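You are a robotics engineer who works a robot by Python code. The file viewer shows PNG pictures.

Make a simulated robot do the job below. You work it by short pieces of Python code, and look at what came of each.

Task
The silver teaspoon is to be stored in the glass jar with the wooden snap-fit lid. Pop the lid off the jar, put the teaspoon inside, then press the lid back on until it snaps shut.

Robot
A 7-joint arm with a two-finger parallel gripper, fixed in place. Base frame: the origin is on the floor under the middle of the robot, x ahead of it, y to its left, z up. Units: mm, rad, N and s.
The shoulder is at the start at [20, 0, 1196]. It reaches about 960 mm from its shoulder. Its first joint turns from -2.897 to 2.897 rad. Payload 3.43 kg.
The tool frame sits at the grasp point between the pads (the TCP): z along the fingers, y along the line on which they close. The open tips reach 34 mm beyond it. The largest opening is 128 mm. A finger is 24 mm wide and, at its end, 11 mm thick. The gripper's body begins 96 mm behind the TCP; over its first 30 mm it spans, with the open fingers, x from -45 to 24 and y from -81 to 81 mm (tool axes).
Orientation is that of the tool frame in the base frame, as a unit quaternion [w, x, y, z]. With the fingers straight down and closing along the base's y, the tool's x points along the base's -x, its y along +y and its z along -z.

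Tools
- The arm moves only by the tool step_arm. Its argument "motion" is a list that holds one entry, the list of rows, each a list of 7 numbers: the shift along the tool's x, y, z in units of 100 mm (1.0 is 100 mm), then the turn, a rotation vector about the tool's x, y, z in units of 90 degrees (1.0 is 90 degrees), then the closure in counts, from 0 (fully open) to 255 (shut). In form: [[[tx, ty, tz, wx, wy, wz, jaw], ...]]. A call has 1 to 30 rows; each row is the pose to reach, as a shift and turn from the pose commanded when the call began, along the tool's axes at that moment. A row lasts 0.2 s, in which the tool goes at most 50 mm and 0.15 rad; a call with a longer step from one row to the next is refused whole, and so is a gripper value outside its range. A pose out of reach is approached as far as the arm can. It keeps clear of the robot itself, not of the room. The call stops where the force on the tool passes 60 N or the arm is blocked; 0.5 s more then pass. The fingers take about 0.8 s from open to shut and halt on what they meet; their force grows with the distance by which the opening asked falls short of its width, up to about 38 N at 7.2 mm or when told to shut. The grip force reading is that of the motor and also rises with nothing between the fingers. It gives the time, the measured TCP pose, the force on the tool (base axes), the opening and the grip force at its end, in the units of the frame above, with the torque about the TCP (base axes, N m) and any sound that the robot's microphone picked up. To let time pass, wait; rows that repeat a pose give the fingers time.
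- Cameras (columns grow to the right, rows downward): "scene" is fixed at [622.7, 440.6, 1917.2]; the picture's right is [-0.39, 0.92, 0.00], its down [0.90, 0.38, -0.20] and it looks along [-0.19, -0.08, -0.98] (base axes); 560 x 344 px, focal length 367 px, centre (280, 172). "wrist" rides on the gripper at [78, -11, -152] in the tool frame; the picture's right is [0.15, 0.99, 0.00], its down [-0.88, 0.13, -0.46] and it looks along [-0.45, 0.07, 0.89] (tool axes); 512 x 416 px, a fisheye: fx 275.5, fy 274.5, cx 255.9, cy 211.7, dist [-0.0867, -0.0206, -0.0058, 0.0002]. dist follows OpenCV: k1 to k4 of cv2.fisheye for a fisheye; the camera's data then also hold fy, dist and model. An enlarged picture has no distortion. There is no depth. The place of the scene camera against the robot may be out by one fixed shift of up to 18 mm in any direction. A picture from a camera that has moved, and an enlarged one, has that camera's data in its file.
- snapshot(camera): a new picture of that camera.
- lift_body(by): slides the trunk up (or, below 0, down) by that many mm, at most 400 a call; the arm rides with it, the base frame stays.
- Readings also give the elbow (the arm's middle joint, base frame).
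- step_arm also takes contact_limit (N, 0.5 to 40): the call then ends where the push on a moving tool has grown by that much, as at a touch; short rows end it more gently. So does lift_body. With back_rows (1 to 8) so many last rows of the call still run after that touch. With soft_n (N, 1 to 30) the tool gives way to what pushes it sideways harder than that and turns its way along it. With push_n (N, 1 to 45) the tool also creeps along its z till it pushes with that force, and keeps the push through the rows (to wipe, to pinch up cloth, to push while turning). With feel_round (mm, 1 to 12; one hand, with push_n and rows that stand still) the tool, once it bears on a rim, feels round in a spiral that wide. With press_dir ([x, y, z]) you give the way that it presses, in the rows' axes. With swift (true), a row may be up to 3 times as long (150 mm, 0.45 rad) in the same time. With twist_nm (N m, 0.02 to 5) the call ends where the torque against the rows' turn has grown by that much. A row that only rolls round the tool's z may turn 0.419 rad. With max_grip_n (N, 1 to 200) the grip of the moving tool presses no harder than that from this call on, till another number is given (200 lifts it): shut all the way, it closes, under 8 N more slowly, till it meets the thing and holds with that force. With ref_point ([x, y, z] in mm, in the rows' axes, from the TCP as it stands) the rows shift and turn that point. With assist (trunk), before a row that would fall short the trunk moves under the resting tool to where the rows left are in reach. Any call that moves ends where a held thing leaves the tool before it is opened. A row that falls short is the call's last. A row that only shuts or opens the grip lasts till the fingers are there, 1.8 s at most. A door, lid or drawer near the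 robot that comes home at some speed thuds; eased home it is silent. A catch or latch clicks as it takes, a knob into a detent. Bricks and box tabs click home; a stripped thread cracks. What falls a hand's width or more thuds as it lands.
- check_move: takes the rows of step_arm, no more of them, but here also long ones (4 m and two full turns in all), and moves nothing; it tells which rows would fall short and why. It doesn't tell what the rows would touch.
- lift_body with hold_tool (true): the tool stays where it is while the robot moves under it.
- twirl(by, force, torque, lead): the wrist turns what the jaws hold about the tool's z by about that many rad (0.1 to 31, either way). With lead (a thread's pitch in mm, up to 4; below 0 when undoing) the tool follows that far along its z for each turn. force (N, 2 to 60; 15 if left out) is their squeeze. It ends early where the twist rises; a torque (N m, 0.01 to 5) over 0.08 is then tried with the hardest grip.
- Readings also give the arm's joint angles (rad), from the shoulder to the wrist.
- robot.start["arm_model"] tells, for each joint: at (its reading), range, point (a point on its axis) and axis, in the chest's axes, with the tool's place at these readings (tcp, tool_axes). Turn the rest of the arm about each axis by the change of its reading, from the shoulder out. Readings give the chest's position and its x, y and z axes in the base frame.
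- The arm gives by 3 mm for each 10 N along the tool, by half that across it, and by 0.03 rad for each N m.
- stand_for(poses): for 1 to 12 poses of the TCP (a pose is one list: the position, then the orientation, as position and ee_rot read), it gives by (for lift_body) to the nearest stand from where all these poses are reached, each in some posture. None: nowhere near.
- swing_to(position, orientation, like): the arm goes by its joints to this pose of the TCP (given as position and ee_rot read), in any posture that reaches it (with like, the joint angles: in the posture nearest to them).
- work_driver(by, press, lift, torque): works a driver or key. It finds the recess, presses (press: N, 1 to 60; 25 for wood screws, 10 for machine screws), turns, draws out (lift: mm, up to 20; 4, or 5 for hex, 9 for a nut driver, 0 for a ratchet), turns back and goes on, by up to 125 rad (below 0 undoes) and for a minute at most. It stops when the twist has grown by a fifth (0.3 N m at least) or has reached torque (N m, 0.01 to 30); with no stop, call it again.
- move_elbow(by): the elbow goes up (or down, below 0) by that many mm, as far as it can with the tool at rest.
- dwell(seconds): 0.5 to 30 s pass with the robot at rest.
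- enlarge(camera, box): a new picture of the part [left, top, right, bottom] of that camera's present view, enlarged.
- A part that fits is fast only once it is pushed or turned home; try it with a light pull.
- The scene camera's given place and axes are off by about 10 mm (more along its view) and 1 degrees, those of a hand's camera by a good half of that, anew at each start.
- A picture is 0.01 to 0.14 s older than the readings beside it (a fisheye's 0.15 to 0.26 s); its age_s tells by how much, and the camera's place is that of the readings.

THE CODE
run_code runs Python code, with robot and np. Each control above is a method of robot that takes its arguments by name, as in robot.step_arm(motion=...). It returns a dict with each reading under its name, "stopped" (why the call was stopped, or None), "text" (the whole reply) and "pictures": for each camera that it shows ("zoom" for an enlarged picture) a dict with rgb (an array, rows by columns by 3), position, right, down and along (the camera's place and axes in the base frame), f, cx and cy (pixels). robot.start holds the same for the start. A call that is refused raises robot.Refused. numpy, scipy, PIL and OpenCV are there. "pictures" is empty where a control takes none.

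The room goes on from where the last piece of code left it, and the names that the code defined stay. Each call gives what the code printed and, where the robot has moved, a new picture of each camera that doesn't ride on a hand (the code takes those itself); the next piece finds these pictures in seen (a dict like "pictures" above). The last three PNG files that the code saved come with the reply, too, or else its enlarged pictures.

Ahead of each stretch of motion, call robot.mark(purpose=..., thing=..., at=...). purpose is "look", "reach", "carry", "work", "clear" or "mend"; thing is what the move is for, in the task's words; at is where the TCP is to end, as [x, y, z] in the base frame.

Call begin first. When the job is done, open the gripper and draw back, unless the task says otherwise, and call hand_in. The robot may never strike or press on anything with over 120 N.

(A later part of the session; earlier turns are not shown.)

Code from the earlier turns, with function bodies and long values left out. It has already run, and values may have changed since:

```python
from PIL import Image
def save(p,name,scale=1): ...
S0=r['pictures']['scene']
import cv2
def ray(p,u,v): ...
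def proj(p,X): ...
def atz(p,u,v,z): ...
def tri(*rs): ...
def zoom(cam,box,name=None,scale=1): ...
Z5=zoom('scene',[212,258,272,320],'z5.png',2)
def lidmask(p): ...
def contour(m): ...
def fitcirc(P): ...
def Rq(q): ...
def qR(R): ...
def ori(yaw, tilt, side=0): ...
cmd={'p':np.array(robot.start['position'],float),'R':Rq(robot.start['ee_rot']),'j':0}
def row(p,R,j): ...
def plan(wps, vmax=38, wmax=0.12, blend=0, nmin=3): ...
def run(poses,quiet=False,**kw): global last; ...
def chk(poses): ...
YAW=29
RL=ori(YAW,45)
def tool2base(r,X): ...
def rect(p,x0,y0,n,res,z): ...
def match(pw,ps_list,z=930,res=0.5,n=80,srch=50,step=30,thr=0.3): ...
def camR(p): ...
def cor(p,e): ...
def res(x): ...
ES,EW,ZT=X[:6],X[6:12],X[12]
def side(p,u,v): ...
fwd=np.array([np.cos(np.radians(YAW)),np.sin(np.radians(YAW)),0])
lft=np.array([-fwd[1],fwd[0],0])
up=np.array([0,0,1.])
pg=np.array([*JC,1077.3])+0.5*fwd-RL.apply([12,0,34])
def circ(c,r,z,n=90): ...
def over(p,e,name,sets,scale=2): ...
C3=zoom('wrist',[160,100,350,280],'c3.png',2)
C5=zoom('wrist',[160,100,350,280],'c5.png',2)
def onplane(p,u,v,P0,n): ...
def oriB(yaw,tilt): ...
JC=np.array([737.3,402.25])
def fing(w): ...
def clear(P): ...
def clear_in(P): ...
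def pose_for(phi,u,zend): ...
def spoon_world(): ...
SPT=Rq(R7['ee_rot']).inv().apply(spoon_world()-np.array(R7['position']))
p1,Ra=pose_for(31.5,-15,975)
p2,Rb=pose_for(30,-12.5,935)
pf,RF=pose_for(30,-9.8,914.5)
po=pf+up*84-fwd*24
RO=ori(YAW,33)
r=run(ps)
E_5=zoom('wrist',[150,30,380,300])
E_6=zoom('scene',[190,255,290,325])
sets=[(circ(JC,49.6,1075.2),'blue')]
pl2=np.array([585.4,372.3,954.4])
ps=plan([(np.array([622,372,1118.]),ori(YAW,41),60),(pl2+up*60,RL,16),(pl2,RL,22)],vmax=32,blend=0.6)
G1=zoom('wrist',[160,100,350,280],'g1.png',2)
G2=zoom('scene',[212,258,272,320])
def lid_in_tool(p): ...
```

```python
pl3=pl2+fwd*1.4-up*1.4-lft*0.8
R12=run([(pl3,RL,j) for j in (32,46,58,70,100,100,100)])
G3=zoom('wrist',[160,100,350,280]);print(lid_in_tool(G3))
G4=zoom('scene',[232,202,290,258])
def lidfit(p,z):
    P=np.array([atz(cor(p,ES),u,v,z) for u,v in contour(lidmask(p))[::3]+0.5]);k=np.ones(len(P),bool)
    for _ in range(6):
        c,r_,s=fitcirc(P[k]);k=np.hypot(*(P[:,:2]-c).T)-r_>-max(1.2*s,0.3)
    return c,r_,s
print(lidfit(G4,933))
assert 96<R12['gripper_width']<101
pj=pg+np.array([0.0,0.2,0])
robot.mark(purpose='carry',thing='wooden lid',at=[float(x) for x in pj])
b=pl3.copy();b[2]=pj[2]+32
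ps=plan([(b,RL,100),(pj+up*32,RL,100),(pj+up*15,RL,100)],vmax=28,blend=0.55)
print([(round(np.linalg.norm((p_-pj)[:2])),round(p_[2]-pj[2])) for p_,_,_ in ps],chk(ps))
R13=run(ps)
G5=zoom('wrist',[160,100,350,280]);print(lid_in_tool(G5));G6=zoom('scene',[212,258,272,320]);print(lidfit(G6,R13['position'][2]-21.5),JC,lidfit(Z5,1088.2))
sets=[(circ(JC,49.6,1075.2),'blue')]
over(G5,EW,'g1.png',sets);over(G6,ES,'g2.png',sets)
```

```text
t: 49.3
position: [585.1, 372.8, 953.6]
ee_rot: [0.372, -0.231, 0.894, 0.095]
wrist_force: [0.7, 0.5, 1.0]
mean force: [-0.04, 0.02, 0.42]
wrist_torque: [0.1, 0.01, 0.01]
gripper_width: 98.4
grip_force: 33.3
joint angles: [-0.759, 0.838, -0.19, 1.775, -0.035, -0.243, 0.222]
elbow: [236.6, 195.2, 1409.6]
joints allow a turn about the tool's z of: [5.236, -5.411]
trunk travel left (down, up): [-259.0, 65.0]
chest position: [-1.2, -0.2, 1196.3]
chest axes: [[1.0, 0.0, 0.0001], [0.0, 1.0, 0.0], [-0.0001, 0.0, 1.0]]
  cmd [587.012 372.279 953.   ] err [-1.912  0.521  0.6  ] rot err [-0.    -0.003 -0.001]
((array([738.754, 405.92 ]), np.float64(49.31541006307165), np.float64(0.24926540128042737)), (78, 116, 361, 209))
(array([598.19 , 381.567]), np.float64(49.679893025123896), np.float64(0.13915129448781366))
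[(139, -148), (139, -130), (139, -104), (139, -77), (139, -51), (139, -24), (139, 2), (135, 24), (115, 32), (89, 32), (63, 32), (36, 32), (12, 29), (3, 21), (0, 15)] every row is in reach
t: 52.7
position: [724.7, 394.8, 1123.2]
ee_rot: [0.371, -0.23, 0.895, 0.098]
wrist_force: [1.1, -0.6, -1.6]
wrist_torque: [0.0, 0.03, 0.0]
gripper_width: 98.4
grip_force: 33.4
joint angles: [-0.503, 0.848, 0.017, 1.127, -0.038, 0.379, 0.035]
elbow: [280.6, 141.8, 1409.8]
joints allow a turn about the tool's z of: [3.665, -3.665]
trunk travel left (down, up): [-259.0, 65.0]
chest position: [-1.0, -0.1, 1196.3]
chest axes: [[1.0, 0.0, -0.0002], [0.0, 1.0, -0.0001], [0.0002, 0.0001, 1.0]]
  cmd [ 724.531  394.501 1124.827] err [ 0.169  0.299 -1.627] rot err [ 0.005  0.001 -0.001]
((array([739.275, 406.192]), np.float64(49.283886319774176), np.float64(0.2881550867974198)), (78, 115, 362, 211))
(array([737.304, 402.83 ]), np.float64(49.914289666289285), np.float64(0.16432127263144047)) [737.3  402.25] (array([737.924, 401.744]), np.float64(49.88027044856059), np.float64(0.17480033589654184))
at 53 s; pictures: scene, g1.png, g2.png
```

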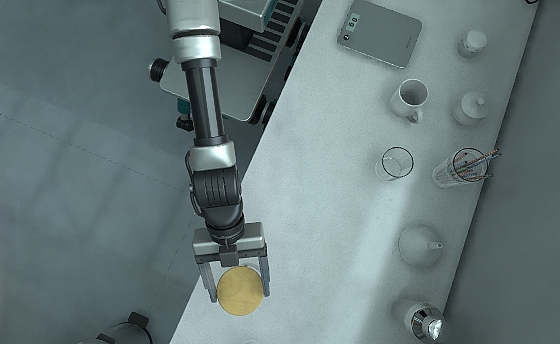

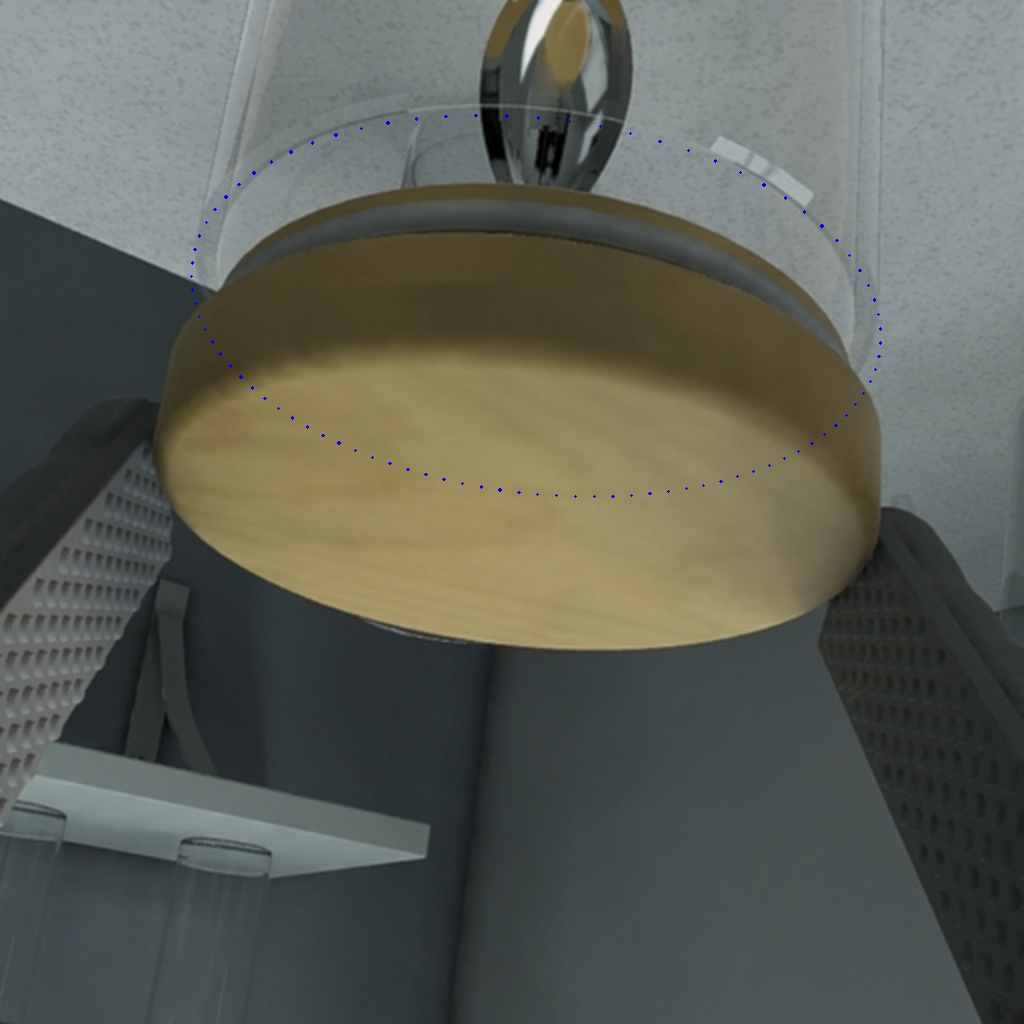

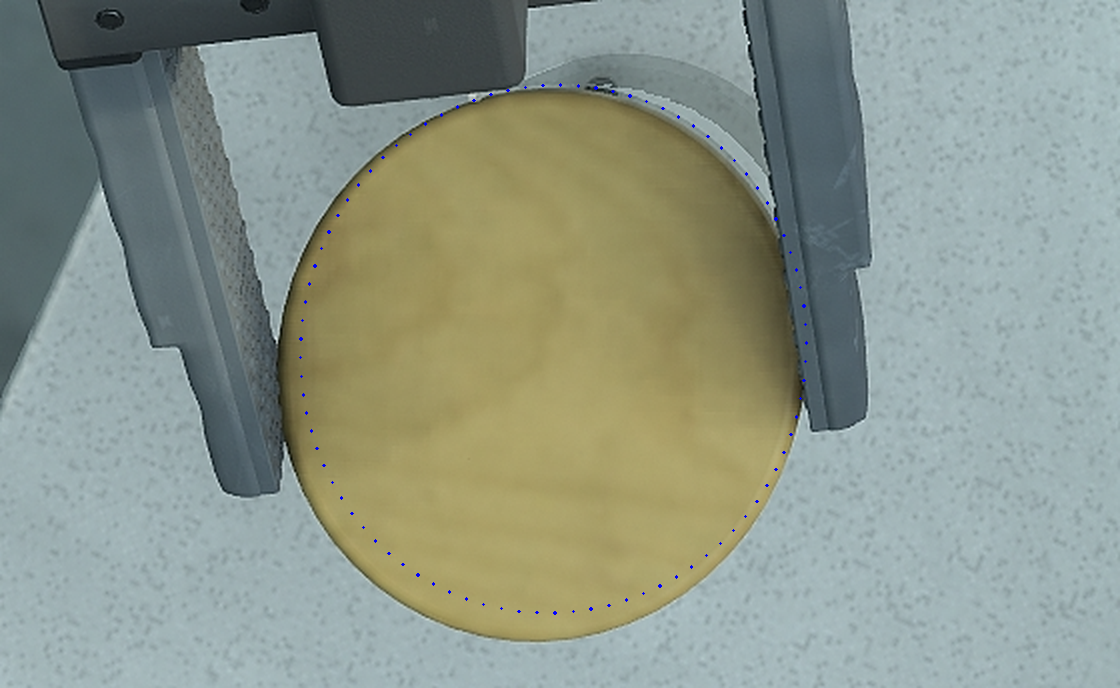

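```python
pj=pj+np.array([0,-0.4,0])
robot.mark(purpose='work',thing='wooden lid',at=[float(x) for x in pj])
R14=run([(pj+up*h,RL,100) for h in (12,9,6.5,4.5,3,1.5,0,-1,-2,-3,-4,-5,-5,-5)],contact_limit=22)
G7=zoom('wrist',[160,100,350,280],'g1.png',2);print(lid_in_tool(G7));G8=zoom('scene',[212,258,272,320],'g2.png',2);print(lidfit(G8,1088.2))
```

```text
t: 55.7
position: [723.2, 394.9, 1108.7]
ee_rot: [0.373, -0.23, 0.894, 0.097]
wrist_force: [-0.7, -0.5, 4.9]
mean force: [-0.16, -0.24, 5.01]
wrist_torque: [0.04, -0.01, 0.03]
gripper_width: 98.4
grip_force: 32.9
joint angles: [-0.503, 0.862, 0.016, 1.15, -0.038, 0.337, 0.037]
elbow: [279.7, 143.7, 1401.9]
joints allow a turn about the tool's z of: [3.665, -3.665]
trunk travel left (down, up): [-259.0, 65.0]
chest position: [-1.5, -0.4, 1196.3]
chest axes: [[1.0, 0.0, 0.0004], [0.0, 1.0, 0.0002], [-0.0004, -0.0002, 1.0]]
  cmd [ 724.531  394.101 1104.827] err [-1.331  0.799  3.873] rot err [ 0.004 -0.004 -0.002]
((array([739.161, 406.223]), np.float64(49.36006537277711), np.float64(0.2759113989565087)), (77, 115, 363, 211))
(array([736.893, 402.183]), np.float64(49.78481467728435), np.float64(0.14668891596401284))
at 56 s; pictures: scene, g1.png, g2.png
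```

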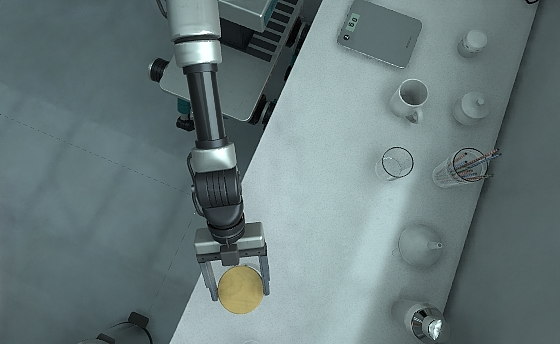

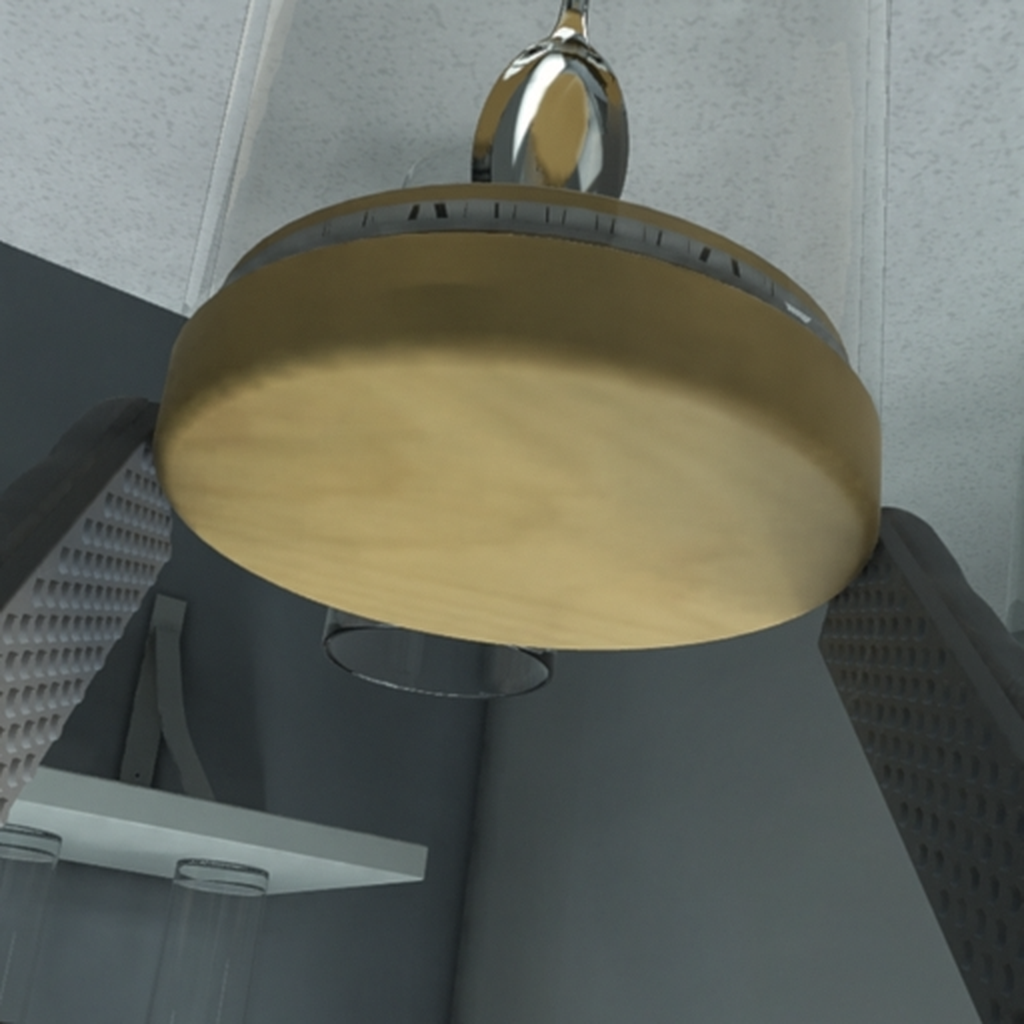

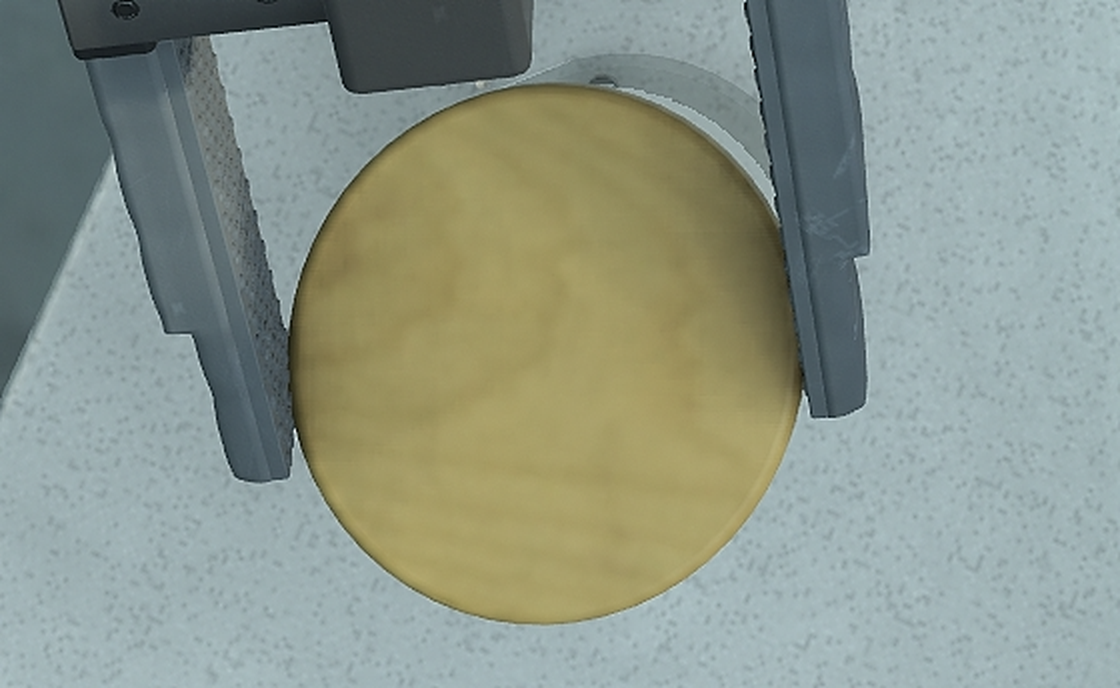

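```python
p0=cmd['p'].copy()
R15=run([(p0-up*h+fwd*0.27*h,RL,255) for h in (1.5,3,4.5,6,7.5,9,9,9)],contact_limit=20)
G9=zoom('wrist',[160,100,350,280],'g1.png',2);print(lid_in_tool(G9));G10=zoom('scene',[212,258,272,320],'g2.png',2);print(lidfit(G10,1088.2))
```

```text
t: 57.5
position: [724.1, 394.9, 1107.1]
ee_rot: [0.377, -0.229, 0.892, 0.099]
wrist_force: [-2.9, -2.7, 14.8]
mean force: [-3.22, -2.79, 15.05]
wrist_torque: [-0.01, 0.01, 0.01]
gripper_width: 98.4
grip_force: 33.5
joint angles: [-0.504, 0.867, 0.014, 1.152, -0.038, 0.326, 0.038]
elbow: [279.8, 142.0, 1399.4]
joints allow a turn about the tool's z of: [3.665, -3.665]
trunk travel left (down, up): [-259.0, 65.0]
chest position: [-1.7, -1.0, 1195.7]
chest axes: [[1.0, 0.0, 0.0014], [0.0, 1.0, 0.0009], [-0.0014, -0.0009, 1.0]]
heard: snap
  cmd [ 726.657  395.279 1095.827] err [-2.557 -0.379 11.273] rot err [ 0.011 -0.012 -0.002]
((array([738.459, 405.76 ]), np.float64(49.42082244481466), np.float64(0.26522868566955204)), (78, 116, 362, 209))
(array([737.272, 402.595]), np.float64(49.70175877648523), np.float64(0.1592490418699767))
at 58 s; pictures: scene, g1.png, g2.png
```

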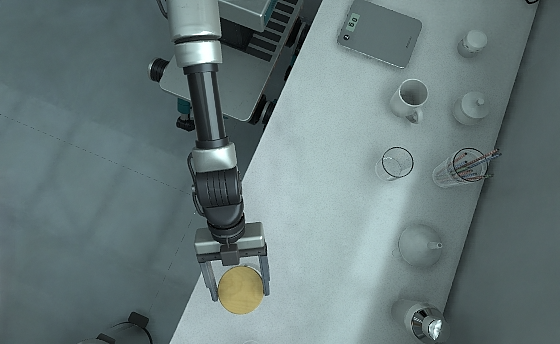

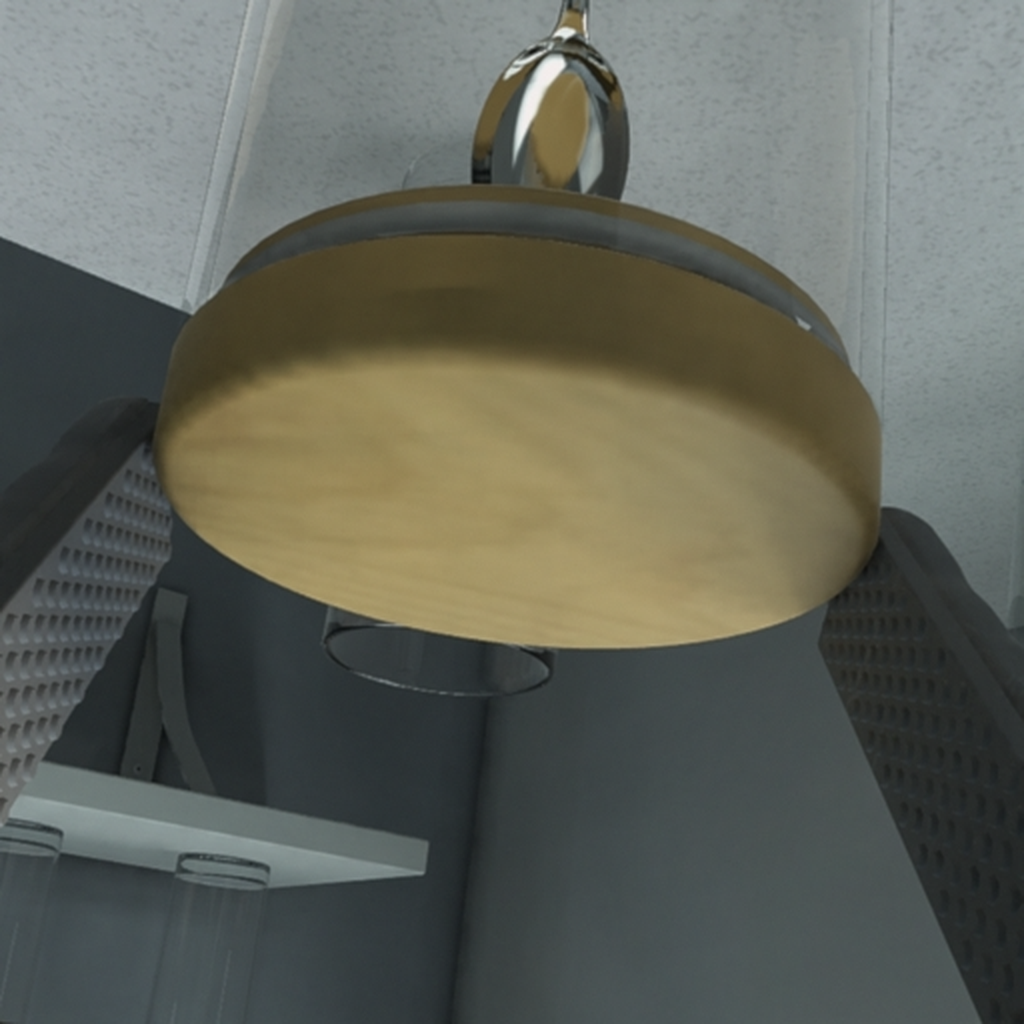

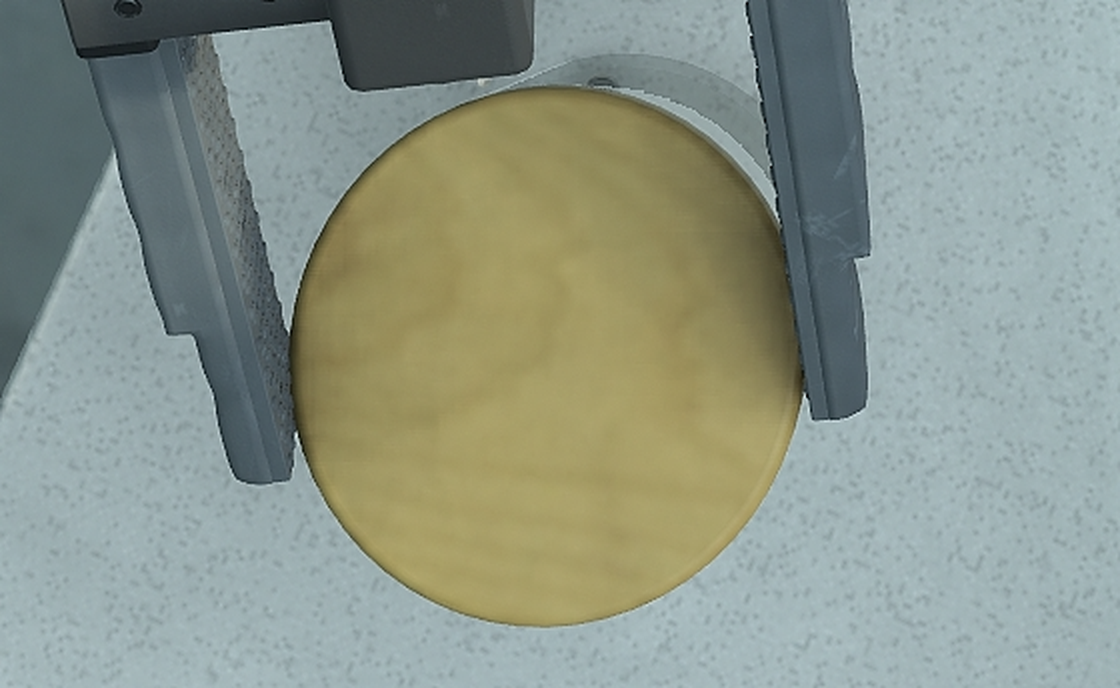

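```python
p0=cmd['p'].copy();pu=pj-up*3.2+fwd*0.3
pb=pu-RL.apply([0,0,110])+up*15
robot.mark(purpose='clear',thing='wooden lid',at=[float(x) for x in pb])
r=run([(p0+(pu-p0)*t,RL,255) for t in (0.35,0.7,1.0)]+[(pu,RL,j) for j in (75,52,30,10)])
assert r['gripper_width']>112
r=run(plan([(pb,RL,0)],vmax=28))
K1=zoom('wrist',[170,15,350,195]);K2=zoom('scene',[212,258,272,320],'k2.png',2);print(lidfit(K2,1088.2))
over(K1,EW,'k1.png',[(circ(JC,49.7,1075.4,40),'red')])
S2=robot.snapshot(camera='scene')['pictures']['scene']
Image.fromarray(np.vstack([S0['rgb'],S2['rgb']]).astype(np.uint8)).resize((1008,1238),Image.LANCZOS).save('k3.png')
```

```text
t: 59.2
position: [724.6, 395.6, 1107.5]
ee_rot: [0.371, -0.23, 0.895, 0.094]
wrist_force: [-0.5, -0.6, 0.7]
mean force: [-0.17, -0.13, 0.41]
wrist_torque: [-0.01, 0.01, -0.03]
gripper_width: 123.4
grip_force: 0.2
joint angles: [-0.508, 0.869, 0.01, 1.138, -0.042, 0.351, 0.038]
elbow: [280.4, 145.4, 1402.3]
joints allow a turn about the tool's z of: [3.665, -3.665]
trunk travel left (down, up): [-259.0, 65.0]
chest position: [0.9, 0.1, 1196.0]
chest axes: [[1.0, 0.0, 0.0], [0.0, 1.0, 0.0], [0.0, 0.0, 1.0]]
  cmd [ 724.794  394.246 1106.627] err [-0.194  1.354  0.873] rot err [-0.002 -0.001 -0.004]
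t: 61.1
position: [656.0, 358.5, 1197.9]
ee_rot: [0.372, -0.231, 0.894, 0.094]
wrist_force: [0.3, 0.4, 0.1]
wrist_torque: [-0.01, 0.0, -0.01]
gripper_width: 127.4
grip_force: 0.1
joint angles: [-0.508, 0.545, 0.01, 1.443, -0.042, 0.367, 0.042]
elbow: [209.1, 106.4, 1485.2]
joints allow a turn about the tool's z of: [3.665, -3.84]
trunk travel left (down, up): [-259.0, 65.0]
chest position: [1.0, 0.2, 1196.0]
chest axes: [[1.0, 0.0, -0.0001], [0.0, 1.0, -0.0001], [0.0001, 0.0001, 1.0]]
  cmd [ 656.764  356.537 1199.409] err [-0.764  1.963 -1.509] rot err [-0.002 -0.004 -0.002]
(array([737.067, 402.514]), np.float64(49.87658325122041), np.float64(0.1695741933922014))
at 61 s; pictures: scene, k2.png, k1.png, k3.png
```

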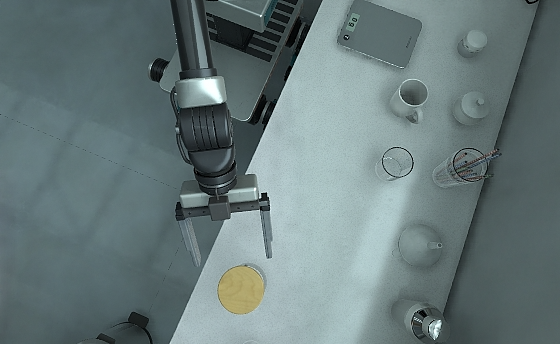

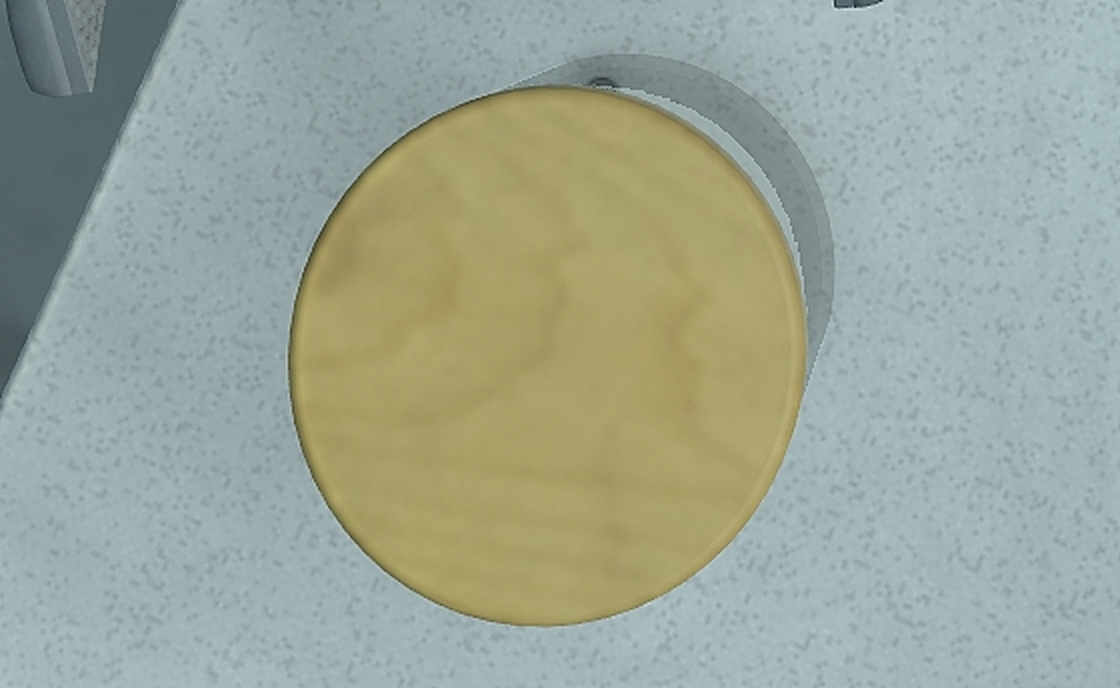

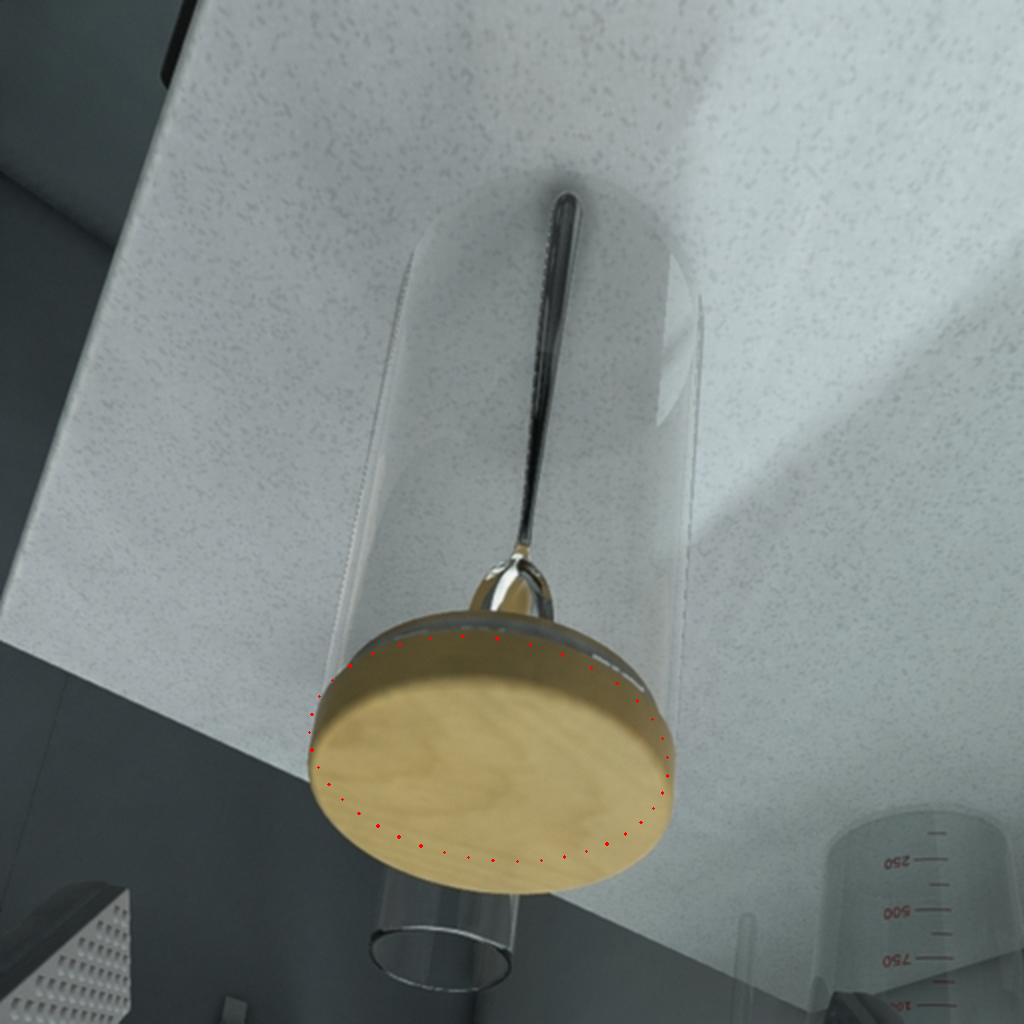

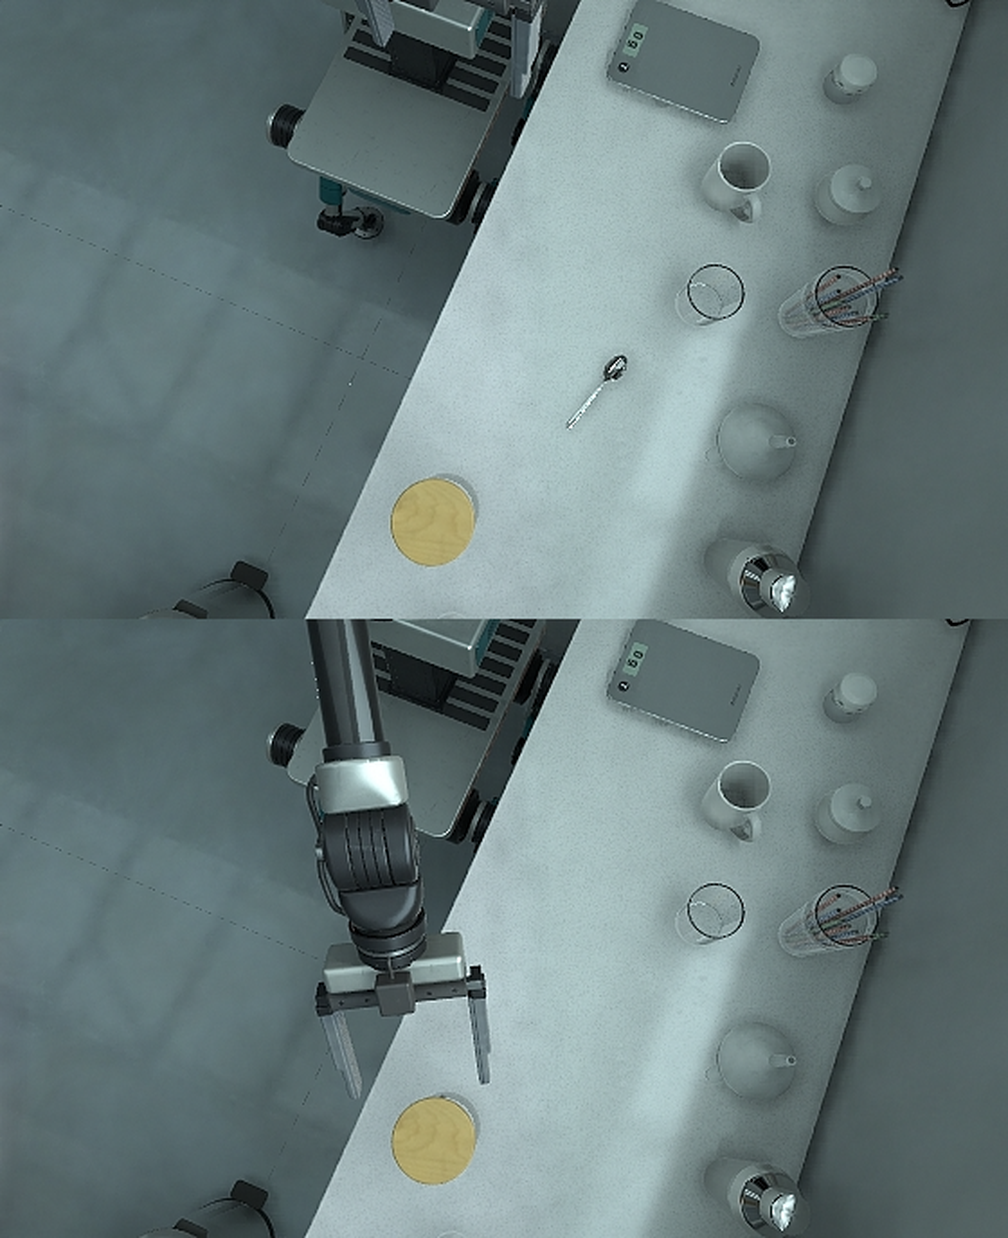

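Request:
hand_in()

```text
Handed in.
```

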